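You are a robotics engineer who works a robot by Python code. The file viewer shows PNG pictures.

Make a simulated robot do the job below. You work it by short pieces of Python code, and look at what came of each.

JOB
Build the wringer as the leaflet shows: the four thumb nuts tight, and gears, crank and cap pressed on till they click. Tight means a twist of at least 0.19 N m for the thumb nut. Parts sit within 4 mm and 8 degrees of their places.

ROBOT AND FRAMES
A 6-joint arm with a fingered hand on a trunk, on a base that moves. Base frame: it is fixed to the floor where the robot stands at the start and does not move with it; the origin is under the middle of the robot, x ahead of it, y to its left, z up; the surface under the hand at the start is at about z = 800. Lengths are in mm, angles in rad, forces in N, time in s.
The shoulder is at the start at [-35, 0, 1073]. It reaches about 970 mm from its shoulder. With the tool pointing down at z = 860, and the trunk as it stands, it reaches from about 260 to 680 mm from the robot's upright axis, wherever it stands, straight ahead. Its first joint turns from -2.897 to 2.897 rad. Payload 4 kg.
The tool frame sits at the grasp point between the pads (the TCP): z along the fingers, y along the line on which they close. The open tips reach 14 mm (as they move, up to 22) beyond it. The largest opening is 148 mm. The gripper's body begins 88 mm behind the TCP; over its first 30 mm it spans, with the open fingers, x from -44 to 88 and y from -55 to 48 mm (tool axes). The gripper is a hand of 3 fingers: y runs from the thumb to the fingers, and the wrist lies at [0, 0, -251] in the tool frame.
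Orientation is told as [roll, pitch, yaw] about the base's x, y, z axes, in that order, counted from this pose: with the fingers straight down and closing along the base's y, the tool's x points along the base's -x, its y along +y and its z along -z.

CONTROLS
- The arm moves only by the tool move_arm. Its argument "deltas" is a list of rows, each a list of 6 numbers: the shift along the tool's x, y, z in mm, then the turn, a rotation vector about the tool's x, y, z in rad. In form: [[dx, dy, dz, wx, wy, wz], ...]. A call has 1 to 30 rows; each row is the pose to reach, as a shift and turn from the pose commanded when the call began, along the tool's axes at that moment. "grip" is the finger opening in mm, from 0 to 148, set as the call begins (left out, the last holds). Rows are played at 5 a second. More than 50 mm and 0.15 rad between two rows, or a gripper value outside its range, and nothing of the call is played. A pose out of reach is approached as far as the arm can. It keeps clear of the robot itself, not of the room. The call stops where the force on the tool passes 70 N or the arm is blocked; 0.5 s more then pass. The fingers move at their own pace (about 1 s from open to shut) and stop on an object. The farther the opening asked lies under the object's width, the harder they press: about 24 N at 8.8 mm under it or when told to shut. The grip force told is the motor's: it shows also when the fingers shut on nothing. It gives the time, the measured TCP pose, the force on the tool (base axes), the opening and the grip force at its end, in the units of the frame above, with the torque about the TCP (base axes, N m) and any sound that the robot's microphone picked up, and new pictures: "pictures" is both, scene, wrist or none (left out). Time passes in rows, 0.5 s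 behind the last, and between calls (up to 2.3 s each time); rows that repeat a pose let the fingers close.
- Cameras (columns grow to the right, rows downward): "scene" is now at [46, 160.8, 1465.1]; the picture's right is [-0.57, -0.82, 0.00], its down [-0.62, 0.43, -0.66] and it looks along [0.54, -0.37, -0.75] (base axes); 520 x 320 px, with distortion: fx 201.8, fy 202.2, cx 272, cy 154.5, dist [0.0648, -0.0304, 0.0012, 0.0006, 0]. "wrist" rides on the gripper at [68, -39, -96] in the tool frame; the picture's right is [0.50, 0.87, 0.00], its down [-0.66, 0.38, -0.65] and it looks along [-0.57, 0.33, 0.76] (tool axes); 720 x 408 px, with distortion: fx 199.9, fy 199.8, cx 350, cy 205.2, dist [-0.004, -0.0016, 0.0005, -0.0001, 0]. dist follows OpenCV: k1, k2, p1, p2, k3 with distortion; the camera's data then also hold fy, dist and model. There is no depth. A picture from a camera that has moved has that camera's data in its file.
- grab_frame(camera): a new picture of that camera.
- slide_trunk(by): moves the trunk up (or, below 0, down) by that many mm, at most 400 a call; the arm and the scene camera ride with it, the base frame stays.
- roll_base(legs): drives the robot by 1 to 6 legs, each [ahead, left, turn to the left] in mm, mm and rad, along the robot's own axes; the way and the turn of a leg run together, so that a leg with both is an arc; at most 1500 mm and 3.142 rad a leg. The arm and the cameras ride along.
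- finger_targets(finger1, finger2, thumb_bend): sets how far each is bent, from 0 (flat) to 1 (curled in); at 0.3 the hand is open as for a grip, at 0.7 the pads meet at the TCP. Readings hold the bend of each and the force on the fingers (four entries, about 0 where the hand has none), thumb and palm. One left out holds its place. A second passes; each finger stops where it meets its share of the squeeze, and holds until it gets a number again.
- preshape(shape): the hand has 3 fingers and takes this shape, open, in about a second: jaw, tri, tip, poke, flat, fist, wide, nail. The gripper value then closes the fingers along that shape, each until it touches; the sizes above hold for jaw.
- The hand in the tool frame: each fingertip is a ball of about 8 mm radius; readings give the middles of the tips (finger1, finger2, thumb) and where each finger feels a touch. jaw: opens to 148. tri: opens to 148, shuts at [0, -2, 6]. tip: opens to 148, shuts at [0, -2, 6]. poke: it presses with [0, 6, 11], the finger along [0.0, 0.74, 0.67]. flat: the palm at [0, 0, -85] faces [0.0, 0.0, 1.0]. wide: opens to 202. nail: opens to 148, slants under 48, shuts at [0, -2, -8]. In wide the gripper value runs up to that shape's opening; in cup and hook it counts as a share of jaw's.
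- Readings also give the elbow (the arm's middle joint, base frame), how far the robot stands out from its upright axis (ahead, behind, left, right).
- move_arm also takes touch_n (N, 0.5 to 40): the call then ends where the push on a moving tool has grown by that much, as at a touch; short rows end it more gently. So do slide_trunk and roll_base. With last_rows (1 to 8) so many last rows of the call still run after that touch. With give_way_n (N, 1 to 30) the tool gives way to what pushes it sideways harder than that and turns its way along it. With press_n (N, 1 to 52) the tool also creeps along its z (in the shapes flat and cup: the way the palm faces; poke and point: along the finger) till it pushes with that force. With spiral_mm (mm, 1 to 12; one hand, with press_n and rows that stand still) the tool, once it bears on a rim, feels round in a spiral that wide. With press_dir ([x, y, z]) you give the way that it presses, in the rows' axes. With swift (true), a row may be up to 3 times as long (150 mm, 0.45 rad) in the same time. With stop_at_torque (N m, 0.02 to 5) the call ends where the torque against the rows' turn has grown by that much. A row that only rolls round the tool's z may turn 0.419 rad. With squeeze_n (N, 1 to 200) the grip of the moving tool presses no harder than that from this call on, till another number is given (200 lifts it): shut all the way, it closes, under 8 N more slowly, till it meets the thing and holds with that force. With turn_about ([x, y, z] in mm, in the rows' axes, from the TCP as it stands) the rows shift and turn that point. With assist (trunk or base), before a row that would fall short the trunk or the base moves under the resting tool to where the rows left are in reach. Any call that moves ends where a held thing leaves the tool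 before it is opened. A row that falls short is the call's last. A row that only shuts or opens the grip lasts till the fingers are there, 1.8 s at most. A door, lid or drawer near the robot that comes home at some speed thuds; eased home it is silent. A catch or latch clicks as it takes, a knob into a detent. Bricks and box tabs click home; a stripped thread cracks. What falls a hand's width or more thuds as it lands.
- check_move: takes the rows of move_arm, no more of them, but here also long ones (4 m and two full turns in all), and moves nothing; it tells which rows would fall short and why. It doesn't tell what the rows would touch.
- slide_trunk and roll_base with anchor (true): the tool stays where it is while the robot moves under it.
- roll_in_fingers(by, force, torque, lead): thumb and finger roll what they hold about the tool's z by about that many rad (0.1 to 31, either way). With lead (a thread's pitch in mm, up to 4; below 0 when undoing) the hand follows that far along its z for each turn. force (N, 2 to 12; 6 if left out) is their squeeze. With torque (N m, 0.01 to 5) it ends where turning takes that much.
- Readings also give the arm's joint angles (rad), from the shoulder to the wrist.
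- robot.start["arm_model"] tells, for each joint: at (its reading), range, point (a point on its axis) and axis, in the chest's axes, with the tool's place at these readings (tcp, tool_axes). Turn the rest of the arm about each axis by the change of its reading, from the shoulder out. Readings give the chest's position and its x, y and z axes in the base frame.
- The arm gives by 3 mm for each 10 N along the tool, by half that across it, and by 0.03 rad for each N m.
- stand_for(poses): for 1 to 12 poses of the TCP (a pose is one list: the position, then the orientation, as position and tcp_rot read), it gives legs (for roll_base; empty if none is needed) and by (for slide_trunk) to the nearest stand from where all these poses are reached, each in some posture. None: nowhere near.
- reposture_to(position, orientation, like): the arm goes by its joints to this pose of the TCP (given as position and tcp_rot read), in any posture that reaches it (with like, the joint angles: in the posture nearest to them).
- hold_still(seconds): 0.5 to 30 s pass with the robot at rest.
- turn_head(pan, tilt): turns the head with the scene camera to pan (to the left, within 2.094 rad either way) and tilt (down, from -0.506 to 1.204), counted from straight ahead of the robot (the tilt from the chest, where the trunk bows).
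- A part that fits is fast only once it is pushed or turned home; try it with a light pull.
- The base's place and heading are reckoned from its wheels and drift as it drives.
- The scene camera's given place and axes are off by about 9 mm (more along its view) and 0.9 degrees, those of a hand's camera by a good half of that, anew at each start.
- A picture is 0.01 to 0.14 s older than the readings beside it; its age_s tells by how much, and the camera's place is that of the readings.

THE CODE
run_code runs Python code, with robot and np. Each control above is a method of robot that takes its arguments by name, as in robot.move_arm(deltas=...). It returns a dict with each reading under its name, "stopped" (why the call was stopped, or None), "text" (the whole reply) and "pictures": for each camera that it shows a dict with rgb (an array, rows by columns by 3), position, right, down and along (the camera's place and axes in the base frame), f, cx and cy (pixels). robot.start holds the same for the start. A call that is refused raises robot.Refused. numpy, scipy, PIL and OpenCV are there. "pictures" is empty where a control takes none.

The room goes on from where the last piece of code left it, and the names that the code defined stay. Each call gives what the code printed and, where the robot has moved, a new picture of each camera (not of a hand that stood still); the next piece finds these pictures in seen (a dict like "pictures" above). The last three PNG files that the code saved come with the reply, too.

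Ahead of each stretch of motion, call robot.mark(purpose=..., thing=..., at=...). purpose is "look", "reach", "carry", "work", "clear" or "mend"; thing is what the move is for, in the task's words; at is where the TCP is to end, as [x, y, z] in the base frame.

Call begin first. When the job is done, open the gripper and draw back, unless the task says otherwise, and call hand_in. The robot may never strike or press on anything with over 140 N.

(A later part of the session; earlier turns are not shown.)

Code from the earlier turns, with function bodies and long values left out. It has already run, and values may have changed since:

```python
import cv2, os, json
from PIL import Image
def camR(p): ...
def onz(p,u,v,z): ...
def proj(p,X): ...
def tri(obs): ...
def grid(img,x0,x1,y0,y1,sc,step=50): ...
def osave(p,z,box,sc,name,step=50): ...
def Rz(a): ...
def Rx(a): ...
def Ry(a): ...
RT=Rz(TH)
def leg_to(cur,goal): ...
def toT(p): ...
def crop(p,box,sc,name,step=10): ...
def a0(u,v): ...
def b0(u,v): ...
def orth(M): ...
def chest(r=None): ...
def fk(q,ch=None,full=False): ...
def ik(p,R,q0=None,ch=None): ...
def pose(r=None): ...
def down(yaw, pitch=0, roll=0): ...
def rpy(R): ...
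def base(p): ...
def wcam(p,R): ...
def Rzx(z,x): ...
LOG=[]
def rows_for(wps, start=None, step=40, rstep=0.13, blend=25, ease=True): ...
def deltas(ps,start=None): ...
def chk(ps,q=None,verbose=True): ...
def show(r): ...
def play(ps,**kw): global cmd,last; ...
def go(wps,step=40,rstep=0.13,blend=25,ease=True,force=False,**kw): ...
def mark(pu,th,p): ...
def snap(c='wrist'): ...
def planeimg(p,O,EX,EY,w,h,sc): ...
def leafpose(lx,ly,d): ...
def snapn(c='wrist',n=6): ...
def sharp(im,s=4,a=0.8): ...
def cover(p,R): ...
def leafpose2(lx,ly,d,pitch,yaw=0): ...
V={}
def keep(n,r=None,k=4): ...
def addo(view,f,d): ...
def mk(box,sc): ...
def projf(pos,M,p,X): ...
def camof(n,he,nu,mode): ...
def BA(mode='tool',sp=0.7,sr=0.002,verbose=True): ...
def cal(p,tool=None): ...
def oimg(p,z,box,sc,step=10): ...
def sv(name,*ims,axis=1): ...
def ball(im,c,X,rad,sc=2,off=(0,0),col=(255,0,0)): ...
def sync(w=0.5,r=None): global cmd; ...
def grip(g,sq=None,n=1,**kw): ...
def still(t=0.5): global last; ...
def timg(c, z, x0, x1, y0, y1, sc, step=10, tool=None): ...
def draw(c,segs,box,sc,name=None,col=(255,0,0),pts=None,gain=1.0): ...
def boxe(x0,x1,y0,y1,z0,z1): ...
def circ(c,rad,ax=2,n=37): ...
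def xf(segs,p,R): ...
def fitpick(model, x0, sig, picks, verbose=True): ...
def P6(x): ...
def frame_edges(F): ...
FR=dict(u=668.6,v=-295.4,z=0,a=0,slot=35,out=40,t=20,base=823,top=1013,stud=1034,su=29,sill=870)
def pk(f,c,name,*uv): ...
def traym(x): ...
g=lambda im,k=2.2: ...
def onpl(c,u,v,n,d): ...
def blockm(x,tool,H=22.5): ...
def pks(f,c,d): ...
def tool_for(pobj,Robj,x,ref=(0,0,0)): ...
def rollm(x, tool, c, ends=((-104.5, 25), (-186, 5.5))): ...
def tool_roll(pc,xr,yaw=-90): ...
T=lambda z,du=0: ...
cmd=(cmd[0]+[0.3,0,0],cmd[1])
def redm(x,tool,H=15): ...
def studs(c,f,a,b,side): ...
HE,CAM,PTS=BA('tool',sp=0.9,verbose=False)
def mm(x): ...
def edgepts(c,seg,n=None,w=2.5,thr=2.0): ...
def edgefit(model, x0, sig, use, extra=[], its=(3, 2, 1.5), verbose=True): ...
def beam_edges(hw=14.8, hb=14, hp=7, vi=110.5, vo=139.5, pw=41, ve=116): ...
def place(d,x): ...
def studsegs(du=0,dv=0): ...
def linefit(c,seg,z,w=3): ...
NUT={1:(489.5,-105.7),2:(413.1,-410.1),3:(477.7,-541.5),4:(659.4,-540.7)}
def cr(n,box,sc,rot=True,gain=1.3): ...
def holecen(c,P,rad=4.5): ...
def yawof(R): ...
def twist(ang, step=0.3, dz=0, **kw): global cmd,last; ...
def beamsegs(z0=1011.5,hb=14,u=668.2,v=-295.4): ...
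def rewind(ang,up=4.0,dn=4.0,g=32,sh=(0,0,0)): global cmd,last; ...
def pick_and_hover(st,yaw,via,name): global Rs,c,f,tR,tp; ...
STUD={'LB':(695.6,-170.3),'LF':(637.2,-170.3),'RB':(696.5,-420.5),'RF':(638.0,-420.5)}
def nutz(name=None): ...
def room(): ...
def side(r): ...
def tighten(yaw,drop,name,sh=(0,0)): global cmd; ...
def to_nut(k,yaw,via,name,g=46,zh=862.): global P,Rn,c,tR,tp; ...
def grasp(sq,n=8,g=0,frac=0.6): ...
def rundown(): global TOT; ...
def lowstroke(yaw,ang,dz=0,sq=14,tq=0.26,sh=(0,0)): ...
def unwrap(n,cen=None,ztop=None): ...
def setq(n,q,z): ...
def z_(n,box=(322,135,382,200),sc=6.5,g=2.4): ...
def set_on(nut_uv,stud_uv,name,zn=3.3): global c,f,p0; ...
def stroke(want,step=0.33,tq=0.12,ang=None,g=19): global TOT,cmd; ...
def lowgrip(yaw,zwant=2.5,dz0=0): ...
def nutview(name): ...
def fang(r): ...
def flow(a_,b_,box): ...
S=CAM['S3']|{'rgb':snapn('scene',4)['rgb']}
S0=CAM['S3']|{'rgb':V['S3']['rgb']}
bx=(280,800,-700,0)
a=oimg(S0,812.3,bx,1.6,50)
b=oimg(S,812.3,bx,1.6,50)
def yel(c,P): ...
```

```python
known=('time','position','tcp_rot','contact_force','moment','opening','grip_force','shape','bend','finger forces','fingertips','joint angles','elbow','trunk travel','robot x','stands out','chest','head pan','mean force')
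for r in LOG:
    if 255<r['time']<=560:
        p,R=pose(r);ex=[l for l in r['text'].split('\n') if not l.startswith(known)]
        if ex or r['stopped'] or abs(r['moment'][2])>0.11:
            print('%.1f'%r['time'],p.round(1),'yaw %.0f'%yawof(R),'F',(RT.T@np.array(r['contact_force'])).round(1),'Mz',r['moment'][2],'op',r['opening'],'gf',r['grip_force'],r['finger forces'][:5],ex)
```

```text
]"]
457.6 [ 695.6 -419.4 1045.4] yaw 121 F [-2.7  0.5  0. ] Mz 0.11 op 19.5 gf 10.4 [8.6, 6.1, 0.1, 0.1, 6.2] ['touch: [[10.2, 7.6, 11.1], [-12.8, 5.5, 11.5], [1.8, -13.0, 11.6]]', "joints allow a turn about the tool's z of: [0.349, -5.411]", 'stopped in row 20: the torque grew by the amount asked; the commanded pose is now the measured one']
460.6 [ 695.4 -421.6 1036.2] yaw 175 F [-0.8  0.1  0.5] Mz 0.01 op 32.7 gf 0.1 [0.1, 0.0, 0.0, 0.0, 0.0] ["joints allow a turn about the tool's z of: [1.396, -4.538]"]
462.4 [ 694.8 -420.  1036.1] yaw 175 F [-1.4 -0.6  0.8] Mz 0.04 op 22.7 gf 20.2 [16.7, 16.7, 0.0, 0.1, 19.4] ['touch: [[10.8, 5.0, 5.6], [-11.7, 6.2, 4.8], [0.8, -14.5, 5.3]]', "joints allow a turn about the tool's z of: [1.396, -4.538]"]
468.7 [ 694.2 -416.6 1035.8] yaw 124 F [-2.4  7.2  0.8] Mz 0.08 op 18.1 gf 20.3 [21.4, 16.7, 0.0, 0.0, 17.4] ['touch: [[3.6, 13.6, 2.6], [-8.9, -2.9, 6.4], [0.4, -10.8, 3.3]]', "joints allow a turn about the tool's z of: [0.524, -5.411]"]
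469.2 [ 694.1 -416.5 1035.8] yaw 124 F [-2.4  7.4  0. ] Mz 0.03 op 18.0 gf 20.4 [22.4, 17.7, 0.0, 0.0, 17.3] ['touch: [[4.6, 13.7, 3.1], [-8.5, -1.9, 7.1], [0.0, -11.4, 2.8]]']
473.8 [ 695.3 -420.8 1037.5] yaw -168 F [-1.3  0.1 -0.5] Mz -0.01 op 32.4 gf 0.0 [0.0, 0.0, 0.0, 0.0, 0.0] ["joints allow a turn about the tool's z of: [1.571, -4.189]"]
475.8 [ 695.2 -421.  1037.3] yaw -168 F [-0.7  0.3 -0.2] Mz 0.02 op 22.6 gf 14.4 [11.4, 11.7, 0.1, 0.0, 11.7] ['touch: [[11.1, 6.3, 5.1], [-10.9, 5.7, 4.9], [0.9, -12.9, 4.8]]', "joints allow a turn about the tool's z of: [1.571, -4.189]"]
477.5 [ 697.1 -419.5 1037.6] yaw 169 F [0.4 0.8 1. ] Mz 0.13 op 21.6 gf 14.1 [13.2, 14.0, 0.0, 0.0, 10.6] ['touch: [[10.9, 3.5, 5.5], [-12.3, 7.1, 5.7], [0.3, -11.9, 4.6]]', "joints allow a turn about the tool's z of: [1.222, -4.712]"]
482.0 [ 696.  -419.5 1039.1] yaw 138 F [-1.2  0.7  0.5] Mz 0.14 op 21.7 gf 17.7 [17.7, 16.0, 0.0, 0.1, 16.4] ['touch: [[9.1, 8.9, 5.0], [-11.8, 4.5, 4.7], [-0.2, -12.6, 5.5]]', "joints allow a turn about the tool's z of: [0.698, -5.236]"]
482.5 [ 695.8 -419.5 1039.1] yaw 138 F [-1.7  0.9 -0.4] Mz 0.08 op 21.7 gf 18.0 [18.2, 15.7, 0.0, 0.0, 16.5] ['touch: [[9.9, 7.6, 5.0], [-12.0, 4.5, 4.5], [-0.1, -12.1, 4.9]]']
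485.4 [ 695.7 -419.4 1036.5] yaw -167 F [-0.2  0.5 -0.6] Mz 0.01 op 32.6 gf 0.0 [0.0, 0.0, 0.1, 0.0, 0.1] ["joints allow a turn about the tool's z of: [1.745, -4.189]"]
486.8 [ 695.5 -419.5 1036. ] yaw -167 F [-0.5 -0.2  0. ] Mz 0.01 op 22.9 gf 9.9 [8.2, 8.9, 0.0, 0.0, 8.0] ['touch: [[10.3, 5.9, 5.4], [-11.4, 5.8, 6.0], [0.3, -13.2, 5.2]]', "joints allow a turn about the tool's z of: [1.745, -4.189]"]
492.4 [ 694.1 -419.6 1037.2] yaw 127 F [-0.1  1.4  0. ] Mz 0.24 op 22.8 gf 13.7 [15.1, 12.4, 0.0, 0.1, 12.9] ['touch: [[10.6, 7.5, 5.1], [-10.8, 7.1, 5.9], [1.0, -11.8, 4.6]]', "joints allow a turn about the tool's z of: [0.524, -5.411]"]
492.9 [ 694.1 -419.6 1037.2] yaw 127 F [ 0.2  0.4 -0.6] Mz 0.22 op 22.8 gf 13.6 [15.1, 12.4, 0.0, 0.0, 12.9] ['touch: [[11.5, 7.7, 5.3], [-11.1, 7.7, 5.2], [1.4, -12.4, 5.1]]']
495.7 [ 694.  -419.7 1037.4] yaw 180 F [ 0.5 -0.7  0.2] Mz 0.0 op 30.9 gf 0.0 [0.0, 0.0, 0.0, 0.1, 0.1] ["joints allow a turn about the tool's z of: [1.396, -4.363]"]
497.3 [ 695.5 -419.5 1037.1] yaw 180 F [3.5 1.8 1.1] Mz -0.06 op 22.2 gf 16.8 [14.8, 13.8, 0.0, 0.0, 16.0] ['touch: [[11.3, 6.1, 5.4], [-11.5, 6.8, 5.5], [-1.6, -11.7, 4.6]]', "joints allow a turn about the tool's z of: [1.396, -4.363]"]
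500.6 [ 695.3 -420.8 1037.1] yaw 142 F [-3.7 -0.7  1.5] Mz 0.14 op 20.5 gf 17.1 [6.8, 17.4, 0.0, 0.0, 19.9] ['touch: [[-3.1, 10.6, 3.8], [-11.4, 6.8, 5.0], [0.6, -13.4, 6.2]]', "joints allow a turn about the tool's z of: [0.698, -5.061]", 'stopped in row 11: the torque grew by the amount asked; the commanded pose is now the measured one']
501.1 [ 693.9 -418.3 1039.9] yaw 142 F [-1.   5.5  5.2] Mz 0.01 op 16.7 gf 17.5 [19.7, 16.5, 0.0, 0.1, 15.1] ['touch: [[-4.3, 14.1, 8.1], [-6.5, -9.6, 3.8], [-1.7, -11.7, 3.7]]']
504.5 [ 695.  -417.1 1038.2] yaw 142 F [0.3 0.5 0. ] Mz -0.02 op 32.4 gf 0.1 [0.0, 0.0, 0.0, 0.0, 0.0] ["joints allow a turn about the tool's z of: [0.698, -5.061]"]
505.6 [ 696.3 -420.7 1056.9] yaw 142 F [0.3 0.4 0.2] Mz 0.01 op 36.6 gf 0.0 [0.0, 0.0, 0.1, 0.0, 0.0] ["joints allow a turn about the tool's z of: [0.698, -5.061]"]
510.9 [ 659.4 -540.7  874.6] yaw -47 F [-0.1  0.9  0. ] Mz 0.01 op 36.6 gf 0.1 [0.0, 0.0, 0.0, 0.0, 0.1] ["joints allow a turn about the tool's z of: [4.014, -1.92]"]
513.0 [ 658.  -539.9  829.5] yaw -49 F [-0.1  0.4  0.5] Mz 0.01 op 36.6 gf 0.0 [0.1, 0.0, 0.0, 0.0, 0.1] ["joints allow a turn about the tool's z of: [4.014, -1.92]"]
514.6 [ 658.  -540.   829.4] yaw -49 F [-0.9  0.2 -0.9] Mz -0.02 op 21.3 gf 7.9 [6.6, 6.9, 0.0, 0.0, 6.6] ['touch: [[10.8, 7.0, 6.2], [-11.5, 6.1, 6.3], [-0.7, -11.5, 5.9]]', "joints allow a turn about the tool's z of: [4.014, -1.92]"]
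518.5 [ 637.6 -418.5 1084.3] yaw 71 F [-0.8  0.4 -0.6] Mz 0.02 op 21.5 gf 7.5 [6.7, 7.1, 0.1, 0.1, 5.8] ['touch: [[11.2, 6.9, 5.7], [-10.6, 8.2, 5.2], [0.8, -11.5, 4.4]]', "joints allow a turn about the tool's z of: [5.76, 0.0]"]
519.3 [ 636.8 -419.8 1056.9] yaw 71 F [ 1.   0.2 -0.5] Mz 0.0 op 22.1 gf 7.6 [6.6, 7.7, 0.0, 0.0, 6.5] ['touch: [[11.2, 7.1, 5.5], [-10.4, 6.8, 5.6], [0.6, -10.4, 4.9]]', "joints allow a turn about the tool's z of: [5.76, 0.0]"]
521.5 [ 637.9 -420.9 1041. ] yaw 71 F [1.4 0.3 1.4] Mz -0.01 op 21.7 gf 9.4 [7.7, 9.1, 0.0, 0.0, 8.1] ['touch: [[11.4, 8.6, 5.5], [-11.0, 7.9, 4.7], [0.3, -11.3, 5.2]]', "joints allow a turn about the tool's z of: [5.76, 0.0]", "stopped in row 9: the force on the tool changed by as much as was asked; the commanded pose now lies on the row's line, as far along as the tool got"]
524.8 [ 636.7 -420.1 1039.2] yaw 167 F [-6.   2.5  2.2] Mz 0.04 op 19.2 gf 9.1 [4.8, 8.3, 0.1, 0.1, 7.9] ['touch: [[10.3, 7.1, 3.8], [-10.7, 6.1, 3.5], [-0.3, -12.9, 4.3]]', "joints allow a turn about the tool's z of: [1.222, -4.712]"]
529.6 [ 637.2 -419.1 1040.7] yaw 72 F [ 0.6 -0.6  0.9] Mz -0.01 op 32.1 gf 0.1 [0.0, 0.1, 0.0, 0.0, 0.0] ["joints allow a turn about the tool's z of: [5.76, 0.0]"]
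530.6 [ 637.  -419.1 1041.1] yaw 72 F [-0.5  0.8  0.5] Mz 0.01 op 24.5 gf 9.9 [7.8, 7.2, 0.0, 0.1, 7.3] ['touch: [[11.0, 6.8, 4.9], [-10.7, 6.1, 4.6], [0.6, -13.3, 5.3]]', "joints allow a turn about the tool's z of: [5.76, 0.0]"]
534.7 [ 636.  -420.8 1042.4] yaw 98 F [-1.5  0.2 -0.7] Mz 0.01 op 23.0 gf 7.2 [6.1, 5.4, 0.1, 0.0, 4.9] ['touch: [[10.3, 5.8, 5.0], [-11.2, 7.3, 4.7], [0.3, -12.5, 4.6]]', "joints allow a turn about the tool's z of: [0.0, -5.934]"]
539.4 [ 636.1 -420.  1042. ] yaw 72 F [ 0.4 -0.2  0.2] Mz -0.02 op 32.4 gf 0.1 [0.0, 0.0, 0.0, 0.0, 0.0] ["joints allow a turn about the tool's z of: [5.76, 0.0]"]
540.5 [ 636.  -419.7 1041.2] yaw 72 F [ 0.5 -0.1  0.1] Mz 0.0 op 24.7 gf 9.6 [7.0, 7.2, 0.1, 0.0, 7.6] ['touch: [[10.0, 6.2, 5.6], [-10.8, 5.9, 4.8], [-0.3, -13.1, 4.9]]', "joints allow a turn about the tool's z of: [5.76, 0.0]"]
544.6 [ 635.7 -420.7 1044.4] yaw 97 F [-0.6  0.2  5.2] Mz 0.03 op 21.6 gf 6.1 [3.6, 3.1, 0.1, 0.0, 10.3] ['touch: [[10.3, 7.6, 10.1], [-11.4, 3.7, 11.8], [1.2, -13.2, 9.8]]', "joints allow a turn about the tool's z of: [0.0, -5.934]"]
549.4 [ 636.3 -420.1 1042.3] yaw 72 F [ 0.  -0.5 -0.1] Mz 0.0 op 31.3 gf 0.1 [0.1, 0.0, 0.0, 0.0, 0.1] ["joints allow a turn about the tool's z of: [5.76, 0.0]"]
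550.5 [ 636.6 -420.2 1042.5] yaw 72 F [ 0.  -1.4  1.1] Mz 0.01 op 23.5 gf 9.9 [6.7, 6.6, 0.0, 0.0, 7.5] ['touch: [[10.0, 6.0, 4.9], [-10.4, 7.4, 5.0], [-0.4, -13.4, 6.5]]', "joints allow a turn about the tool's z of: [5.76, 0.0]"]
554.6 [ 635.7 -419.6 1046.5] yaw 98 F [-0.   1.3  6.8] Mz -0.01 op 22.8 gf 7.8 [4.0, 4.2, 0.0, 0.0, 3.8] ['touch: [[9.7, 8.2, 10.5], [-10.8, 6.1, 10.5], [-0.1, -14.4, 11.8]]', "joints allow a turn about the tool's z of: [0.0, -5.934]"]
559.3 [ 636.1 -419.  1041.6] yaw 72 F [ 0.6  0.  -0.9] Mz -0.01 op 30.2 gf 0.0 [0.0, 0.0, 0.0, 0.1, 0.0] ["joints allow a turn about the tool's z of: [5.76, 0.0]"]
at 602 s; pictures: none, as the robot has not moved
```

```python
for r in LOG:
    if 255<r['time']<=402:
        p,R=pose(r);ex=[l[:150] for l in r['text'].split('\n') if not l.startswith(known+('touch','joints allow'))]
        print('%.1f'%r['time'],p.round(1),'yaw %.0f'%yawof(R),'F',(RT.T@np.array(r['contact_force'])).round(0),'Mz',r['moment'][2],'op',r['opening'],'gf',r['grip_force'],r['shape'],ex)
```

```text
255.3 [ 696.8 -169.7 1080.9] yaw 80 F [ 0. -1.  0.] Mz -0.03 op 23.3 gf 9.7 tip []
256.0 [ 695.1 -169.9 1056.9] yaw 80 F [-0. -0.  0.] Mz -0.02 op 23.3 gf 9.5 tip []
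258.6 [ 695.  -170.1 1041.2] yaw 80 F [1. 1. 2.] Mz 0.04 op 23.3 gf 11.9 tip ["stopped in row 9: the force on the tool changed by as much as was asked; the commanded pose now lies on the row's line, as far along as the tool got"]
261.1 [ 695.1 -170.9 1038.7] yaw -92 F [ 0. -1.  3.] Mz 0.03 op 22.9 gf 13.8 tip []
263.4 [ 695.2 -170.4 1038.7] yaw 127 F [0. 0. 0.] Mz 0.06 op 22.5 gf 10.1 tip []
267.7 [ 695.2 -169.3 1042.4] yaw 89 F [-0.  2.  4.] Mz -0.06 op 33.9 gf 0.2 tip []
269.5 [ 695.4 -170.5 1040.7] yaw 88 F [-1. -1.  1.] Mz 0.01 op 21.6 gf 9.8 tip []
275.3 [ 696.3 -170.5 1039.9] yaw 133 F [-0. -3.  2.] Mz 0.07 op 22.8 gf 10.0 tip []
279.3 [ 696.5 -169.3 1039.7] yaw 46 F [-0.  1.  0.] Mz 0.04 op 34.6 gf 0.1 tip []
280.7 [ 696.6 -169.5 1039.7] yaw 45 F [ 1. -0. -1.] Mz -0.01 op 21.9 gf 8.4 tip []
282.7 [ 695.2 -169.9 1039.7] yaw -34 F [-3. -0.  2.] Mz -0.13 op 22.0 gf 10.0 tip ['stopped in row 8: the torque grew by the amount asked; the commanded pose is now the measured one']
283.2 [ 695.3 -169.9 1039.7] yaw -34 F [-3.  0.  1.] Mz -0.14 op 21.9 gf 9.8 tip []
284.0 [ 697.1 -170.1 1042.1] yaw -34 F [ 0.  0. -1.] Mz 0.02 op 28.2 gf 0.1 tip []
285.3 [ 696.8 -169.9 1041.9] yaw -34 F [-1. -0. -0.] Mz 0.02 op 20.9 gf 8.0 tip []
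289.0 [ 694.5 -170.  1042.8] yaw 134 F [-5.  0. -0.] Mz 0.02 op 21.6 gf 9.7 tip []
289.5 [ 694.5 -170.  1042.8] yaw 134 F [-6.  1.  0.] Mz 0.01 op 21.6 gf 9.7 tip []
294.0 [ 695.3 -170.9 1041.4] yaw 47 F [0. 0. 0.] Mz 0.01 op 32.1 gf 0.1 tip []
295.4 [ 695.2 -170.5 1040.9] yaw 47 F [-1. -1. -0.] Mz 0.0 op 21.9 gf 10.1 tip []
300.2 [ 695.2 -170.6 1040.9] yaw 134 F [-1. -0.  0.] Mz 0.04 op 21.7 gf 10.3 tip []
300.7 [ 695.2 -170.5 1040.9] yaw 134 F [-0. -1. -0.] Mz 0.01 op 21.7 gf 9.8 tip []
304.8 [ 695.7 -170.6 1042. ] yaw 47 F [ 1. -0.  0.] Mz -0.02 op 31.4 gf 0.1 tip []
306.2 [ 695.7 -170.8 1041.6] yaw 46 F [-1. -0.  0.] Mz -0.03 op 20.6 gf 9.9 tip []
311.0 [ 695.7 -170.4 1042. ] yaw 134 F [ 0. -0. -1.] Mz 0.0 op 20.6 gf 9.6 tip []
311.5 [ 695.7 -170.4 1042. ] yaw 134 F [-1. -1.  0.] Mz 0.03 op 20.6 gf 10.1 tip []
315.6 [ 695.6 -172.2 1043.1] yaw 46 F [-0.  1.  0.] Mz -0.01 op 31.8 gf 0.0 tip []
317.3 [ 694.7 -170.6 1045.6] yaw 46 F [-1.  2.  8.] Mz 0.0 op 19.3 gf 10.1 tip []
319.6 [ 695.1 -170.8 1046.5] yaw -49 F [0. 3. 0.] Mz 0.01 op 19.8 gf 9.7 tip ['stopped in row 9: the torque grew by the amount asked; the commanded pose is now the measured one']
320.1 [ 695.1 -170.8 1046.5] yaw -50 F [1. 2. 0.] Mz 0.05 op 19.8 gf 10.3 tip []
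322.0 [ 696.1 -169.5 1037.7] yaw -70 F [ 0. -0.  0.] Mz -0.02 op 30.7 gf 0.1 tip []
323.6 [ 696.4 -170.7 1037.3] yaw -70 F [-1. -0.  1.] Mz -0.03 op 19.9 gf 13.9 tip []
326.6 [ 696.4 -171.2 1037.2] yaw -90 F [-1. -2.  0.] Mz 0.22 op 19.5 gf 20.2 tip ['stopped in row 8: the torque grew by the amount asked; the commanded pose is now the measured one']
327.1 [ 696.4 -171.2 1037.2] yaw -90 F [-0. -0.  1.] Mz 0.25 op 19.5 gf 19.6 tip []
327.9 [ 696.3 -171.2 1037.1] yaw -93 F [-0. -1. -0.] Mz 0.27 op 19.4 gf 19.9 tip []
328.4 [ 696.3 -171.2 1037.1] yaw -93 F [-1. -1.  0.] Mz 0.32 op 19.5 gf 19.9 tip []
330.3 [ 696.2 -171.5 1056.4] yaw -94 F [-0. -1.  0.] Mz -0.02 op 46.2 gf 0.1 tip []
334.0 [ 412.7 -409.8  860.5] yaw 8 F [-1.  0.  1.] Mz 0.01 op 46.2 gf 0.0 tip []
334.9 [ 413.8 -410.1  828.9] yaw 8 F [-0. -0.  0.] Mz 0.01 op 46.2 gf 0.1 tip []
336.7 [ 413.8 -410.   829. ] yaw 8 F [-1. -1.  0.] Mz -0.03 op 19.9 gf 8.3 tip []
339.9 [ 636.6 -170.3 1083.3] yaw 96 F [ 0. -0. -0.] Mz -0.01 op 19.6 gf 7.6 tip []
340.8 [ 638.4 -170.3 1058.9] yaw 96 F [-1. -0. -1.] Mz 0.01 op 19.5 gf 7.9 tip []
343.1 [ 638.2 -169.3 1042.7] yaw 96 F [0. 0. 1.] Mz -0.01 op 19.9 gf 9.8 tip ["stopped in row 9: the force on the tool changed by as much as was asked; the commanded pose now lies on the row's line, as far along as the tool got"]
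347.2 [ 637.9 -170.3 1040.9] yaw 126 F [ 1. -0.  2.] Mz 0.06 op 19.8 gf 10.6 tip []
351.9 [ 637.9 -170.8 1040.9] yaw 100 F [ 1. -1.  0.] Mz 0.02 op 31.8 gf 0.1 tip []
352.9 [ 638.  -170.8 1040.9] yaw 100 F [-0. -0.  0.] Mz -0.01 op 21.8 gf 7.4 tip []
357.3 [ 638.1 -170.6 1040.9] yaw 126 F [ 0.  0. -1.] Mz 0.03 op 21.8 gf 10.0 tip []
362.6 [ 638.3 -170.  1042.6] yaw 100 F [-0. -1.  0.] Mz -0.02 op 32.4 gf 0.0 tip []
363.8 [ 638.3 -170.2 1042.6] yaw 100 F [0. 0. 0.] Mz -0.01 op 21.1 gf 6.8 tip []
367.9 [ 638.2 -169.9 1041. ] yaw 126 F [-0.  0.  0.] Mz 0.06 op 22.0 gf 8.4 tip []
372.6 [ 638.3 -169.9 1041.2] yaw 100 F [-0. -0.  0.] Mz 0.01 op 32.4 gf 0.1 tip []
374.0 [ 637.9 -169.4 1042.2] yaw 100 F [-1. -2.  0.] Mz 0.01 op 22.8 gf 10.6 tip []
378.2 [ 637.5 -169.4 1042.3] yaw 126 F [-1. -1.  0.] Mz 0.01 op 21.8 gf 7.0 tip []
382.8 [ 637.9 -169.  1042.3] yaw 100 F [1. 0. 0.] Mz -0.03 op 32.0 gf 0.0 tip []
384.2 [ 637.3 -170.5 1040.6] yaw 100 F [ 0. -1.  0.] Mz 0.01 op 21.3 gf 10.2 tip []
388.7 [ 637.7 -170.5 1044.9] yaw -125 F [ 0. -1.  2.] Mz -0.02 op 19.8 gf 9.8 tip ['stopped in row 19: the torque grew by the amount asked; the commanded pose is now the measured one']
390.4 [ 637.7 -170.6 1037.8] yaw -125 F [-0. -0.  0.] Mz -0.01 op 31.6 gf 0.0 tip []
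392.2 [ 637.5 -170.3 1037.4] yaw -125 F [-2.  1. -1.] Mz 0.01 op 19.9 gf 13.8 tip []
395.8 [ 638.1 -169.3 1037.4] yaw -147 F [-0. -1. -2.] Mz 0.29 op 20.0 gf 20.6 tip ['stopped in row 9: the torque grew by the amount asked; the commanded pose is now the measured one']
396.3 [ 638.1 -169.3 1037.3] yaw -147 F [-0. -1. -0.] Mz 0.27 op 20.0 gf 20.0 tip []
398.1 [ 637.9 -169.2 1056.1] yaw -148 F [-0.  0.  0.] Mz -0.01 op 41.2 gf 0.1 tip []
401.7 [ 475.3 -542.   861. ] yaw -50 F [-0.  1.  0.] Mz 0.03 op 41.2 gf 0.1 tip []
at 602 s; pictures: none, as the robot has not moved
```

```python
def tile(names,box=(290,120,410,230),sc=4,g=1.5,nc=3):
    ims=[]
    for n in names:
        im=cv2.resize(np.clip(V[n]['rgb'][box[1]:box[3],box[0]:box[2]]*g,0,255).astype(np.uint8),None,fx=sc,fy=sc,interpolation=cv2.INTER_CUBIC).copy()
        cv2.putText(im,n,(5,20),0,.7,(255,255,255),2);ims.append(im)
    while len(ims)%nc: ims.append(ims[0]*0)
    return np.concatenate([np.concatenate(ims[i:i+nc],1) for i in range(0,len(ims),nc)],0)
Image.fromarray(tile(['K6_0','K6_1','K6_2','K6_3','K6_4','K7'])).save('a.png')
Image.fromarray(tile(['N15','N16','N26','N26b','N38','K2'])).save('b.png')
```

```text
at 602 s; pictures: a.png, b.png
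```

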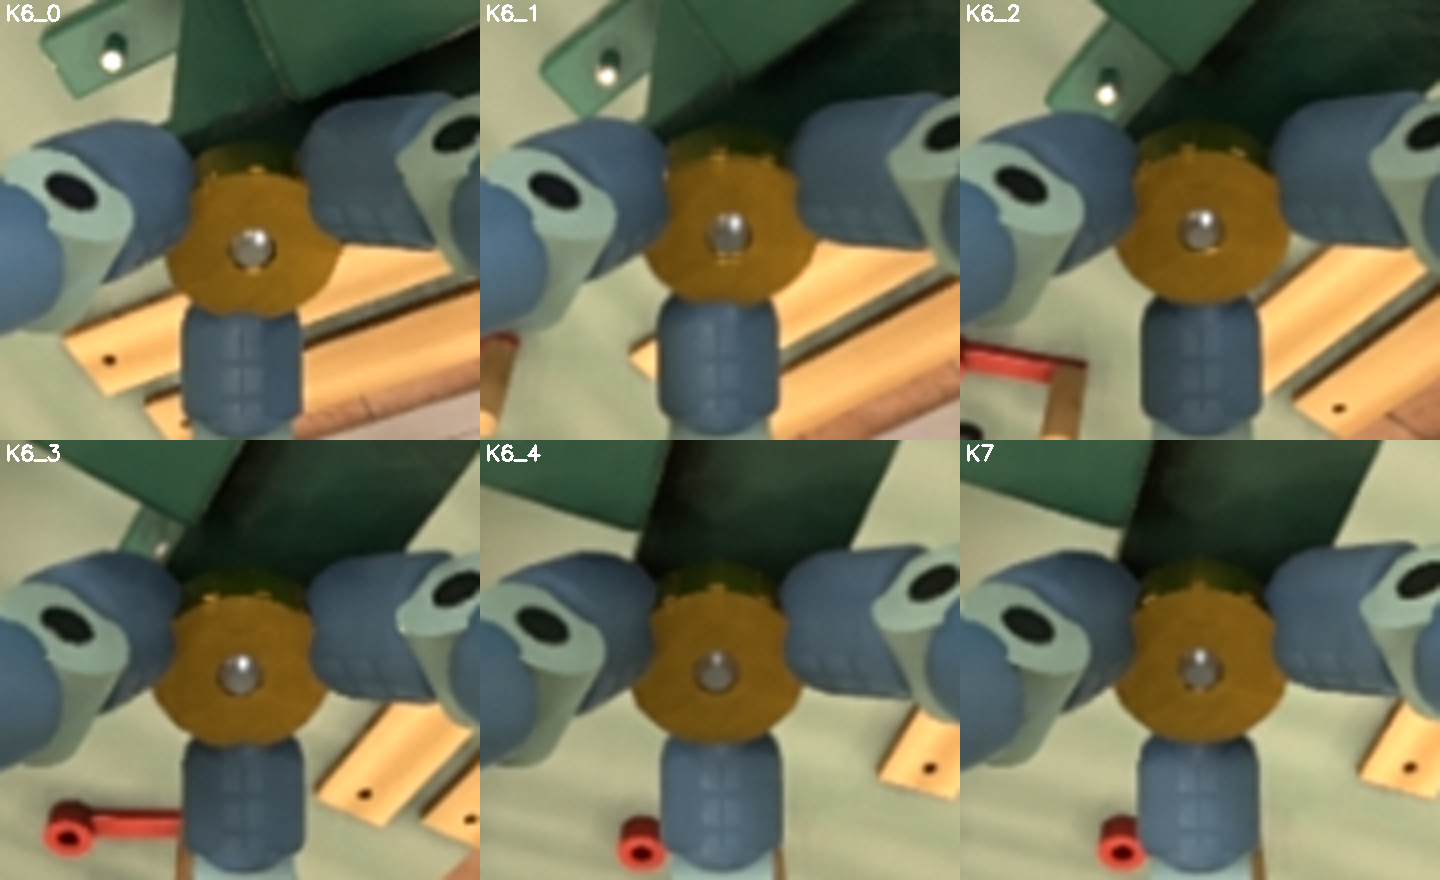

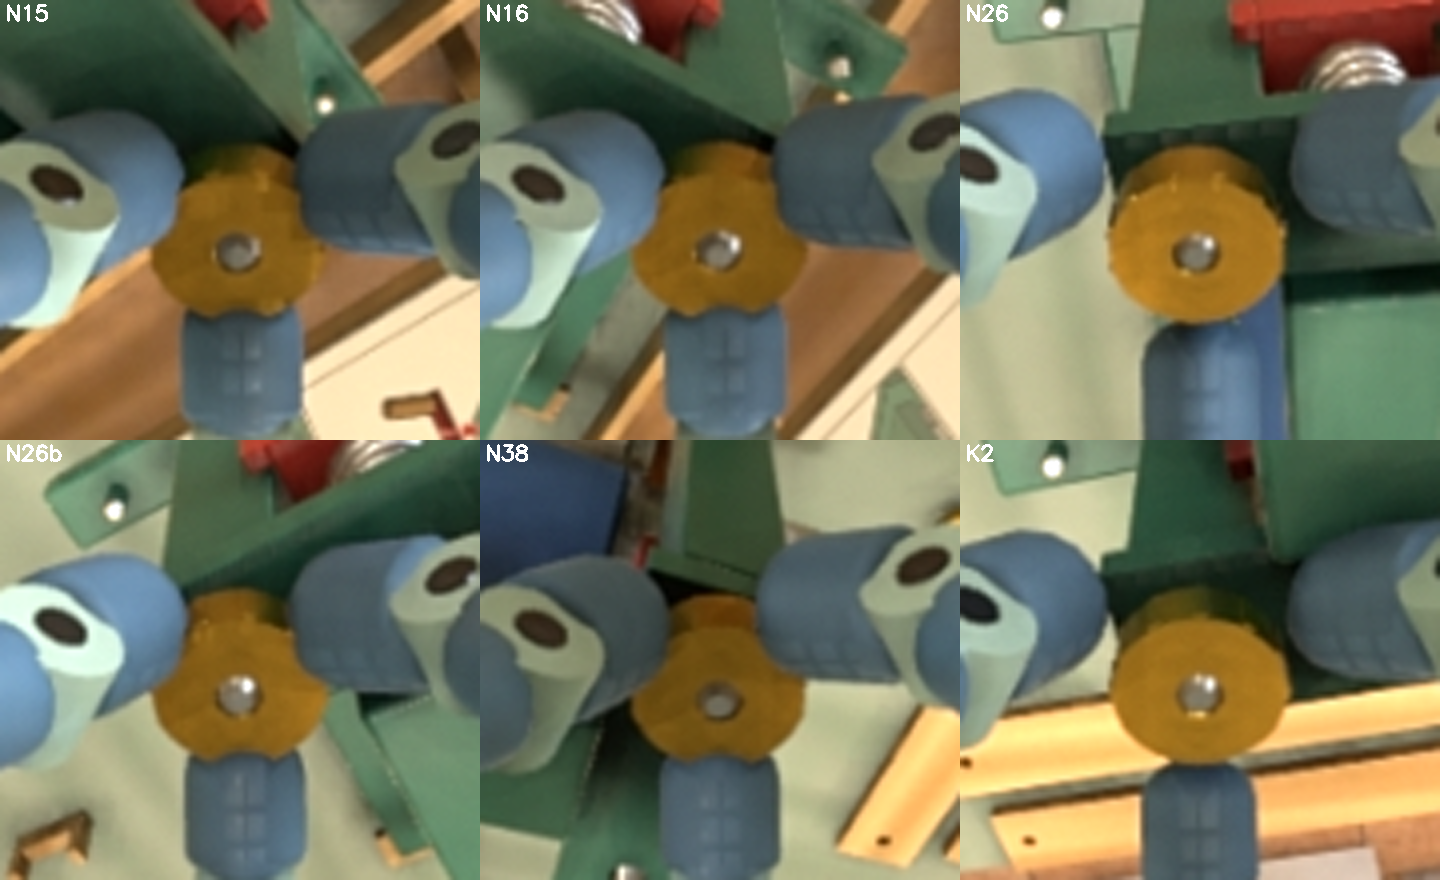

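```python
print(FR); print(STUD,NUT)
c=cal(V['K8']);print(c['tool'][0])
for n,q in (('RF',(348,167)),('RB',(389,57))): print(n,onz(c,*q,1033.7).round(1))
crop(V['K8'],(280,0,460,220),5,'a.png')
```

```text
{'u': 668.6, 'v': -295.4, 'z': 0, 'a': 0, 'slot': 36, 'out': 40, 't': 18, 'base': 823, 'top': 1011.5, 'stud': 1034, 'su': 29, 'sill': 877}
{'LB': (695.6, -170.3), 'LF': (637.2, -170.3), 'RB': (696.5, -420.5), 'RF': (637.2, -420.0)} {1: (489.5, -105.7), 2: (413.1, -410.1), 3: (477.7, -541.5), 4: (659.0, -540.7)}
[ 637.713 -419.165 1047.   ]
RF [ 642.  -416.9 1033.7]
RB [ 700.1 -416.  1033.7]
at 602 s; pictures: a.png
```

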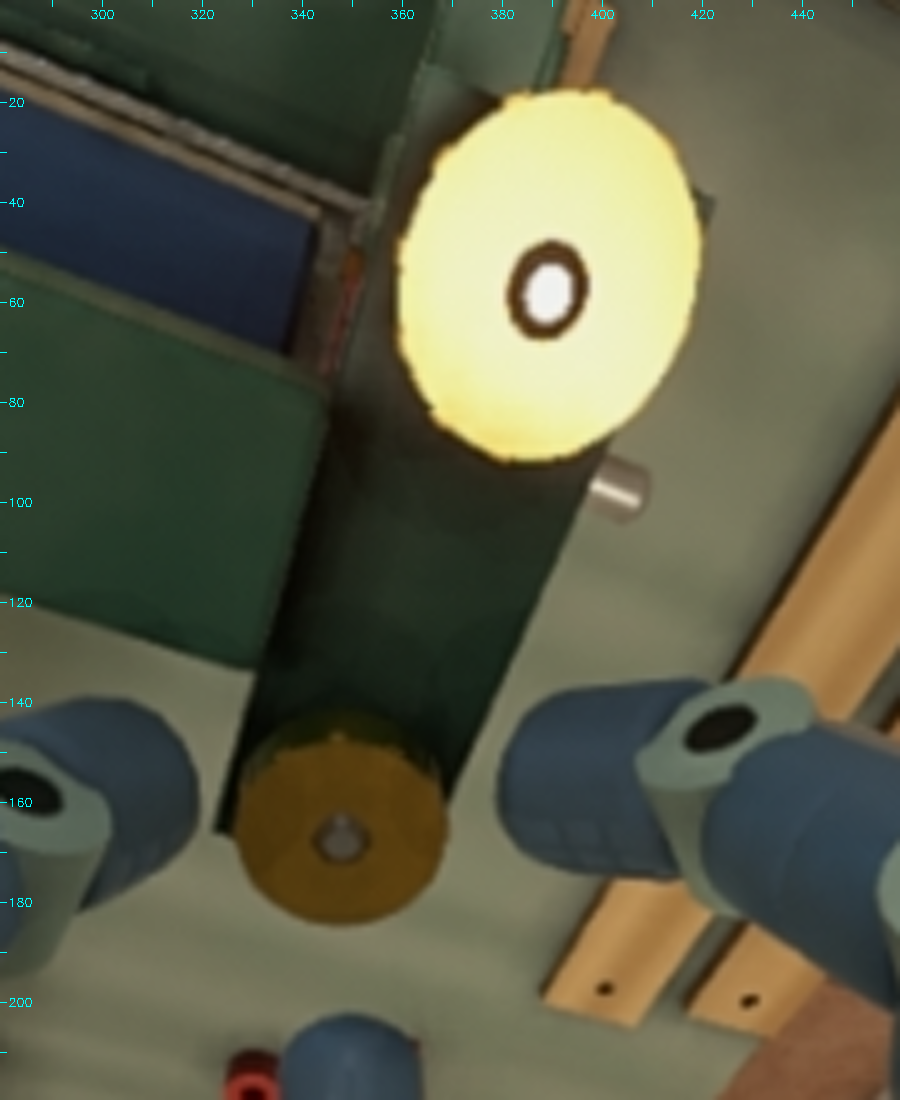

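```python
STUD['RF']=(642.0,-417.0);STUD['RB']=(700.2,-416.3)
P=np.array([641.8,-417.0,1036.8])
mark('reach','thumb nut',P)
r=go([(np.array([641.8,-417.0,1045.5]),down(-140)),(P,down(-132))],step=6,rstep=0.14,blend=3,ease=False,grip=33)
z,q=nutz('K9');keep('K9')
c=cal(V['K9']);print(onz(c,*q,1033.7).round(1), 'rel',(onz(c,*q,pose()[0][2]-3.1)-pose()[0]).round(1))
Image.fromarray(tile(['K9','N26','K2'])).save('a.png')
```

```text
rows 8 ik err 0.0 margins [2.79 1.71 1.13 2.85 0.79 1.46] qend [0.06 0.35 0.   1.42 0.01 1.2  0.66]
t=603.7 p [ 643.4 -417.8 1037.1] rpy [   0.5    0.1 -131.6] F [ 0.6 -0.5 -0.3] M [ 0.01 -0.01  0.  ] open 32.3 gf 0.0 stop: None
    joints allow a turn about the tool's z of: [2.269, -3.665]
   hole px [345.1  183.49] -> nut top at tool z 2.2
K9 cam in tool [ 66.4 -39.1 -96.4] tips [[21.1, 11.2, 6.4], [-20.8, 12.0, 5.6], [-0.4, -23.6, 6.4]] [0.61, 0.61, 0.61]
[ 640.7 -418.  1033.7] rel [-2.6 -0.  -3.1]
at 604 s; pictures: scene, wrist, a.png
```

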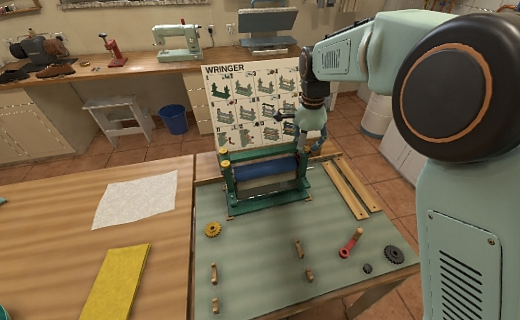

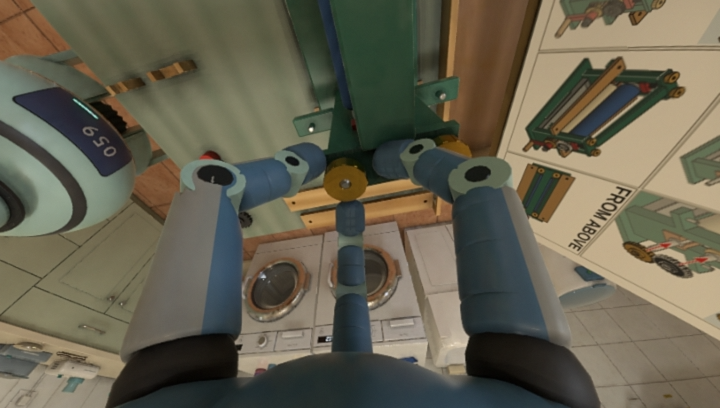

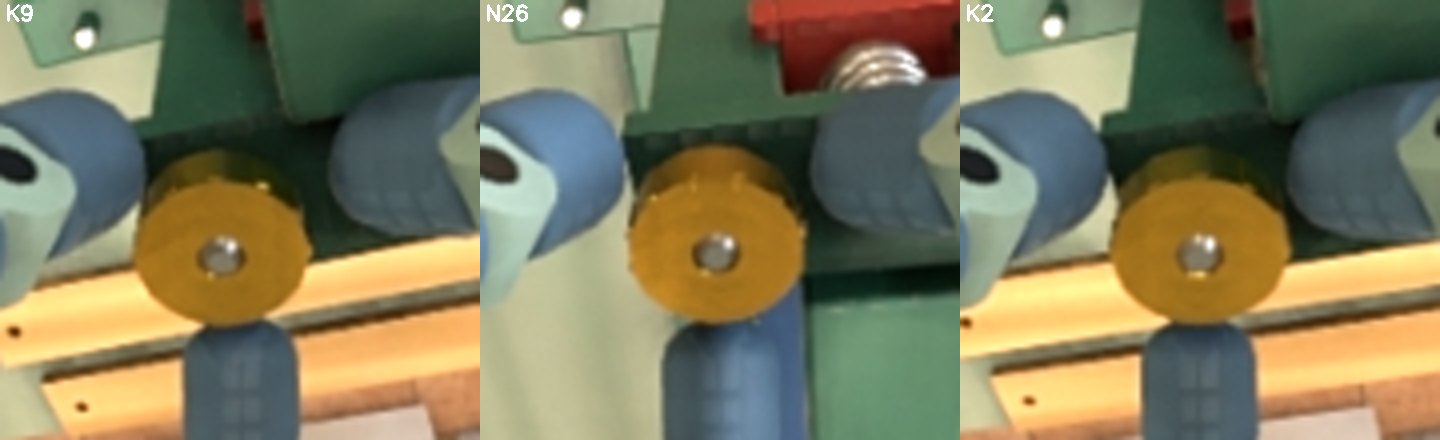

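```python
mark('work','thumb nut',cmd[0]+[-2.4,0,0])
r=play([(cmd[0]+[-2.4,0,0.2],cmd[1])])
z,q=nutz('K10')
if abs(q[0]-349.3)<2.2:
    r=grip(0,15,n=4);print([l for l in r['text'].split('\n') if l.startswith('touch')]);nutz('K11')
    Image.fromarray(tile(['K10','K11','N15'])).save('a.png')
```

```text
t=604.1 p [ 640.6 -417.7 1038.1] rpy [   0.5    0.1 -131.8] F [ 0.1  0.5 -0.3] M [ 0.    0.01 -0.03] open 32.3 gf 0.1 stop: None
    joints allow a turn about the tool's z of: [2.269, -3.665]
   hole px [350.45 181.96] -> nut top at tool z 3.7
t=605.7 p [ 640.6 -418.  1036.6] rpy [   0.3    0.1 -131.8] F [-0.3  0.2  0.5] M [ 0.01  0.06 -0.01] open 22.5 gf 10.2 stop: None
    mean force: [-0.53, -0.39, 0.02]
    touch: [[11.9, 5.9, 4.3], [-10.8, 6.9, 4.5], [-0.4, -13.0, 5.9]]
    joints allow a turn about the tool's z of: [2.269, -3.665]
   tips [[15.8, 10.5, 5.5], [-14.9, 7.8, 4.6], [-0.1, -17.5, 5.6]] ff [9.1, 8.9, 0.0, 0.1, 9.6, 0.0] [0.64, 0.65, 0.64]
['touch: [[11.9, 5.9, 4.3], [-10.8, 6.9, 4.5], [-0.4, -13.0, 5.9]]']
   hole px [350.12 181.87] -> nut top at tool z 3.7
at 606 s; pictures: scene, wrist, a.png
```

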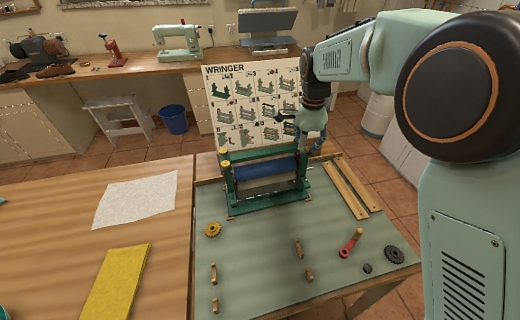

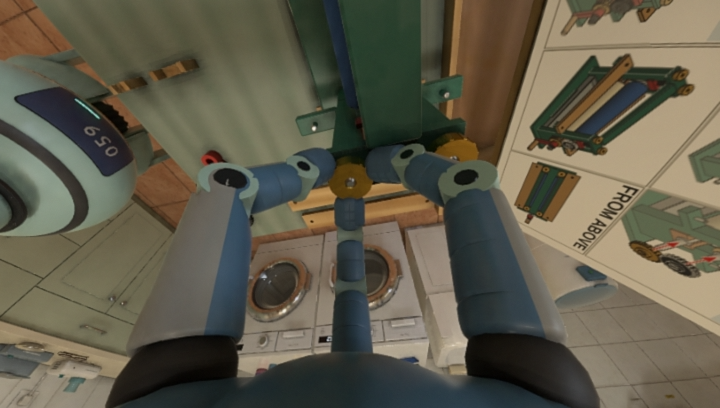

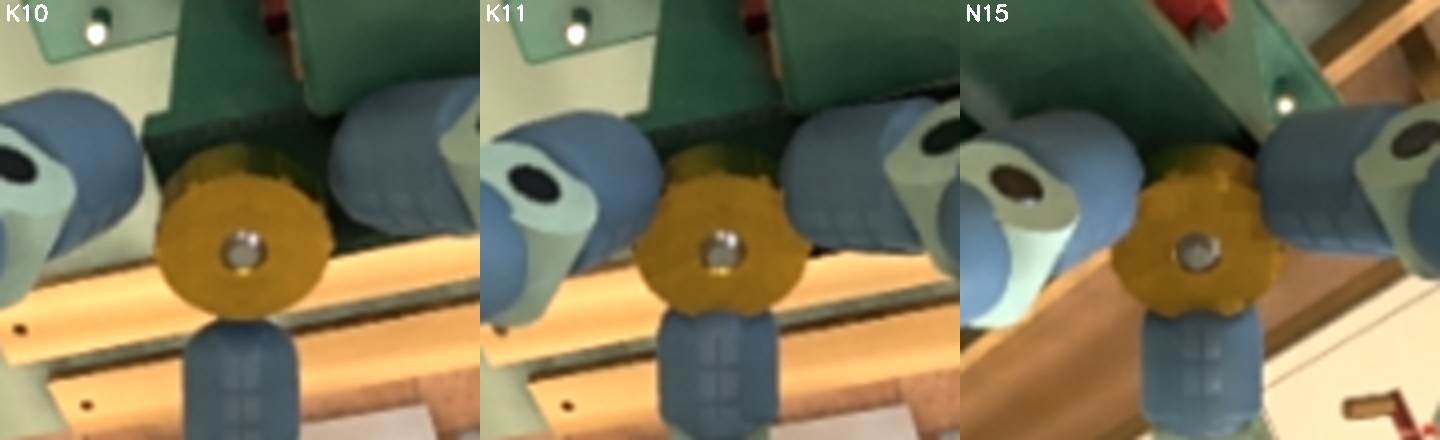

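```python
r=twist(0.6,0.075,stop_at_torque=0.26);print([l for l in r['text'].split('\n') if l.startswith('touch')],r['moment']);nutz('K12')
Image.fromarray(tile(['K11','K12'],sc=6,nc=2,g=2)).save('a.png')
```

```text
t=608.2 p [ 642.7 -417.1 1036.8] rpy [   0.5    0.5 -165.7] F [4.3 2.4 0.2] M [-0.02  0.01  0.25] open 22.4 gf 14.7 stop: None
    touch: [[10.3, 5.1, 4.2], [-11.7, 8.1, 5.1], [-0.6, -13.0, 4.9]]
    joints allow a turn about the tool's z of: [1.745, -4.189]
   yaw -165.7 tips [[15.2, 5.8, 3.9], [-13.6, 12.1, 4.9], [0.0, -17.7, 4.3]] ff [13.0, 17.9, 0.0, 0.1, 14.8, 0.1] q7 1.253
['touch: [[10.3, 5.1, 4.2], [-11.7, 8.1, 5.1], [-0.6, -13.0, 4.9]]'] [-0.02, 0.0, 0.25]
   hole px [348.15 184.6 ] -> nut top at tool z 1.1
at 608 s; pictures: scene, wrist, a.png
```

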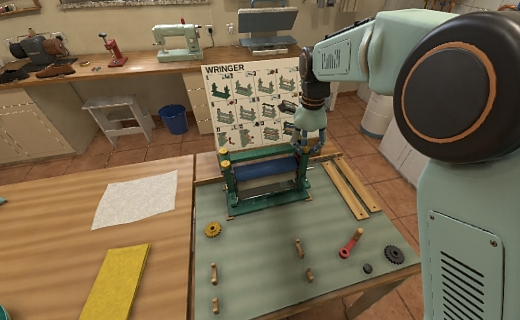

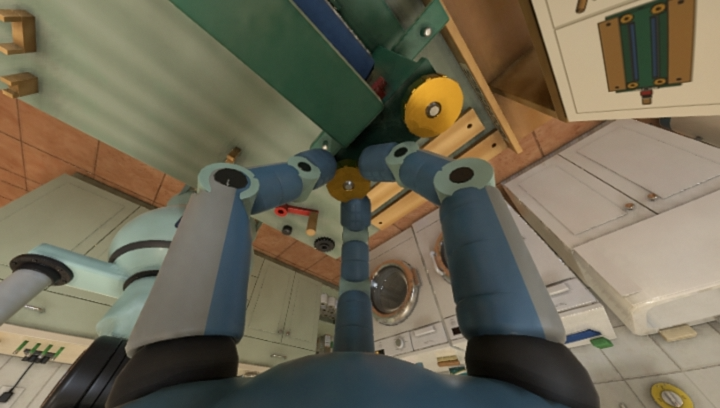

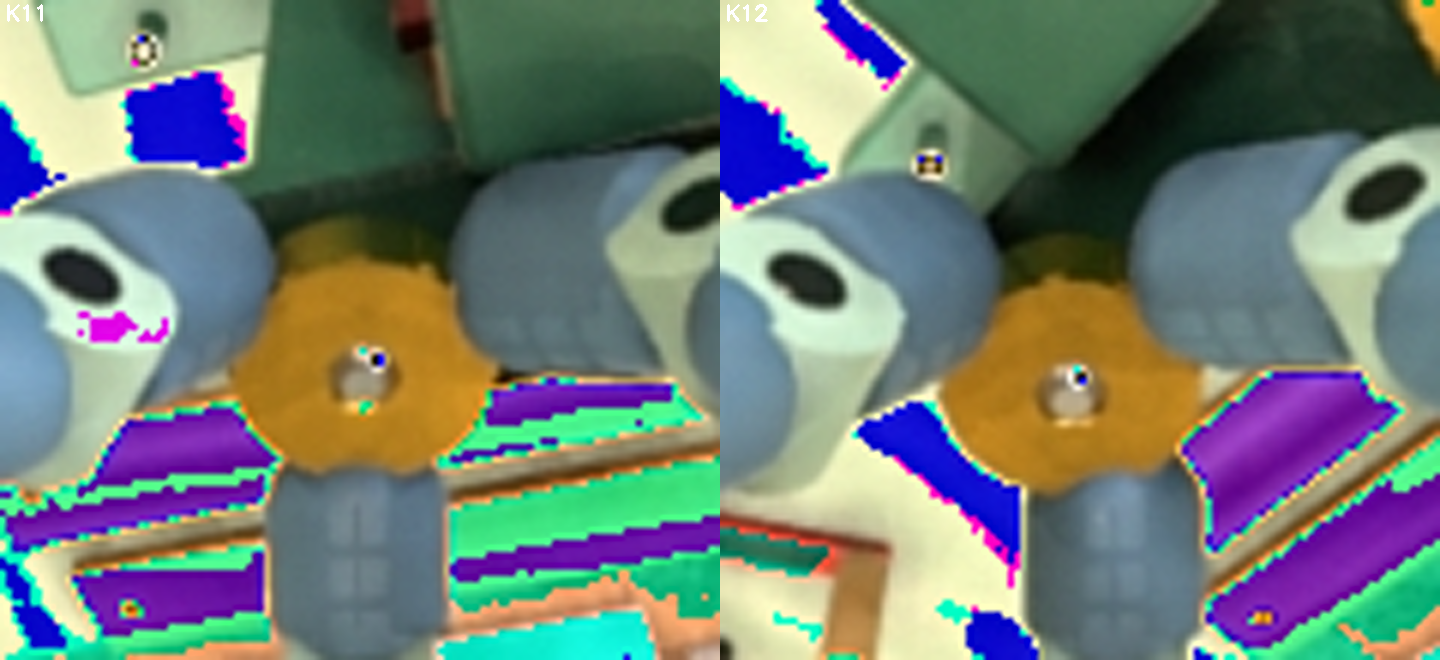

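```python
r=twist(0.08,0.08);print(r['moment']);nutz('K13')
Image.fromarray(tile(['K12','K13'],sc=6,nc=2,g=1.8)).save('a.png')
```

```text
t=608.9 p [ 641.1 -415.8 1036.7] rpy [   0.4    0.4 -170.7] F [-0.7  3.3 -0.1] M [0.02 0.02 0.  ] open 20.4 gf 15.2 stop: None
    touch: [[4.4, 14.3, 3.0], [-7.1, -10.5, 2.2], [-1.2, -11.9, 4.2]]
    joints allow a turn about the tool's z of: [1.571, -4.363]
   yaw -170.7 tips [[5.1, 18.1, 3.3], [-10.0, -11.8, -4.2], [0.1, -15.9, 4.5]] ff [11.5, 8.2, 0.1, 0.0, 13.6, 0.0] q7 1.342
[0.01, 0.02, 0.0]
   hole px [351.46 183.31] -> nut top at tool z 2.4
at 609 s; pictures: scene, wrist, a.png
```

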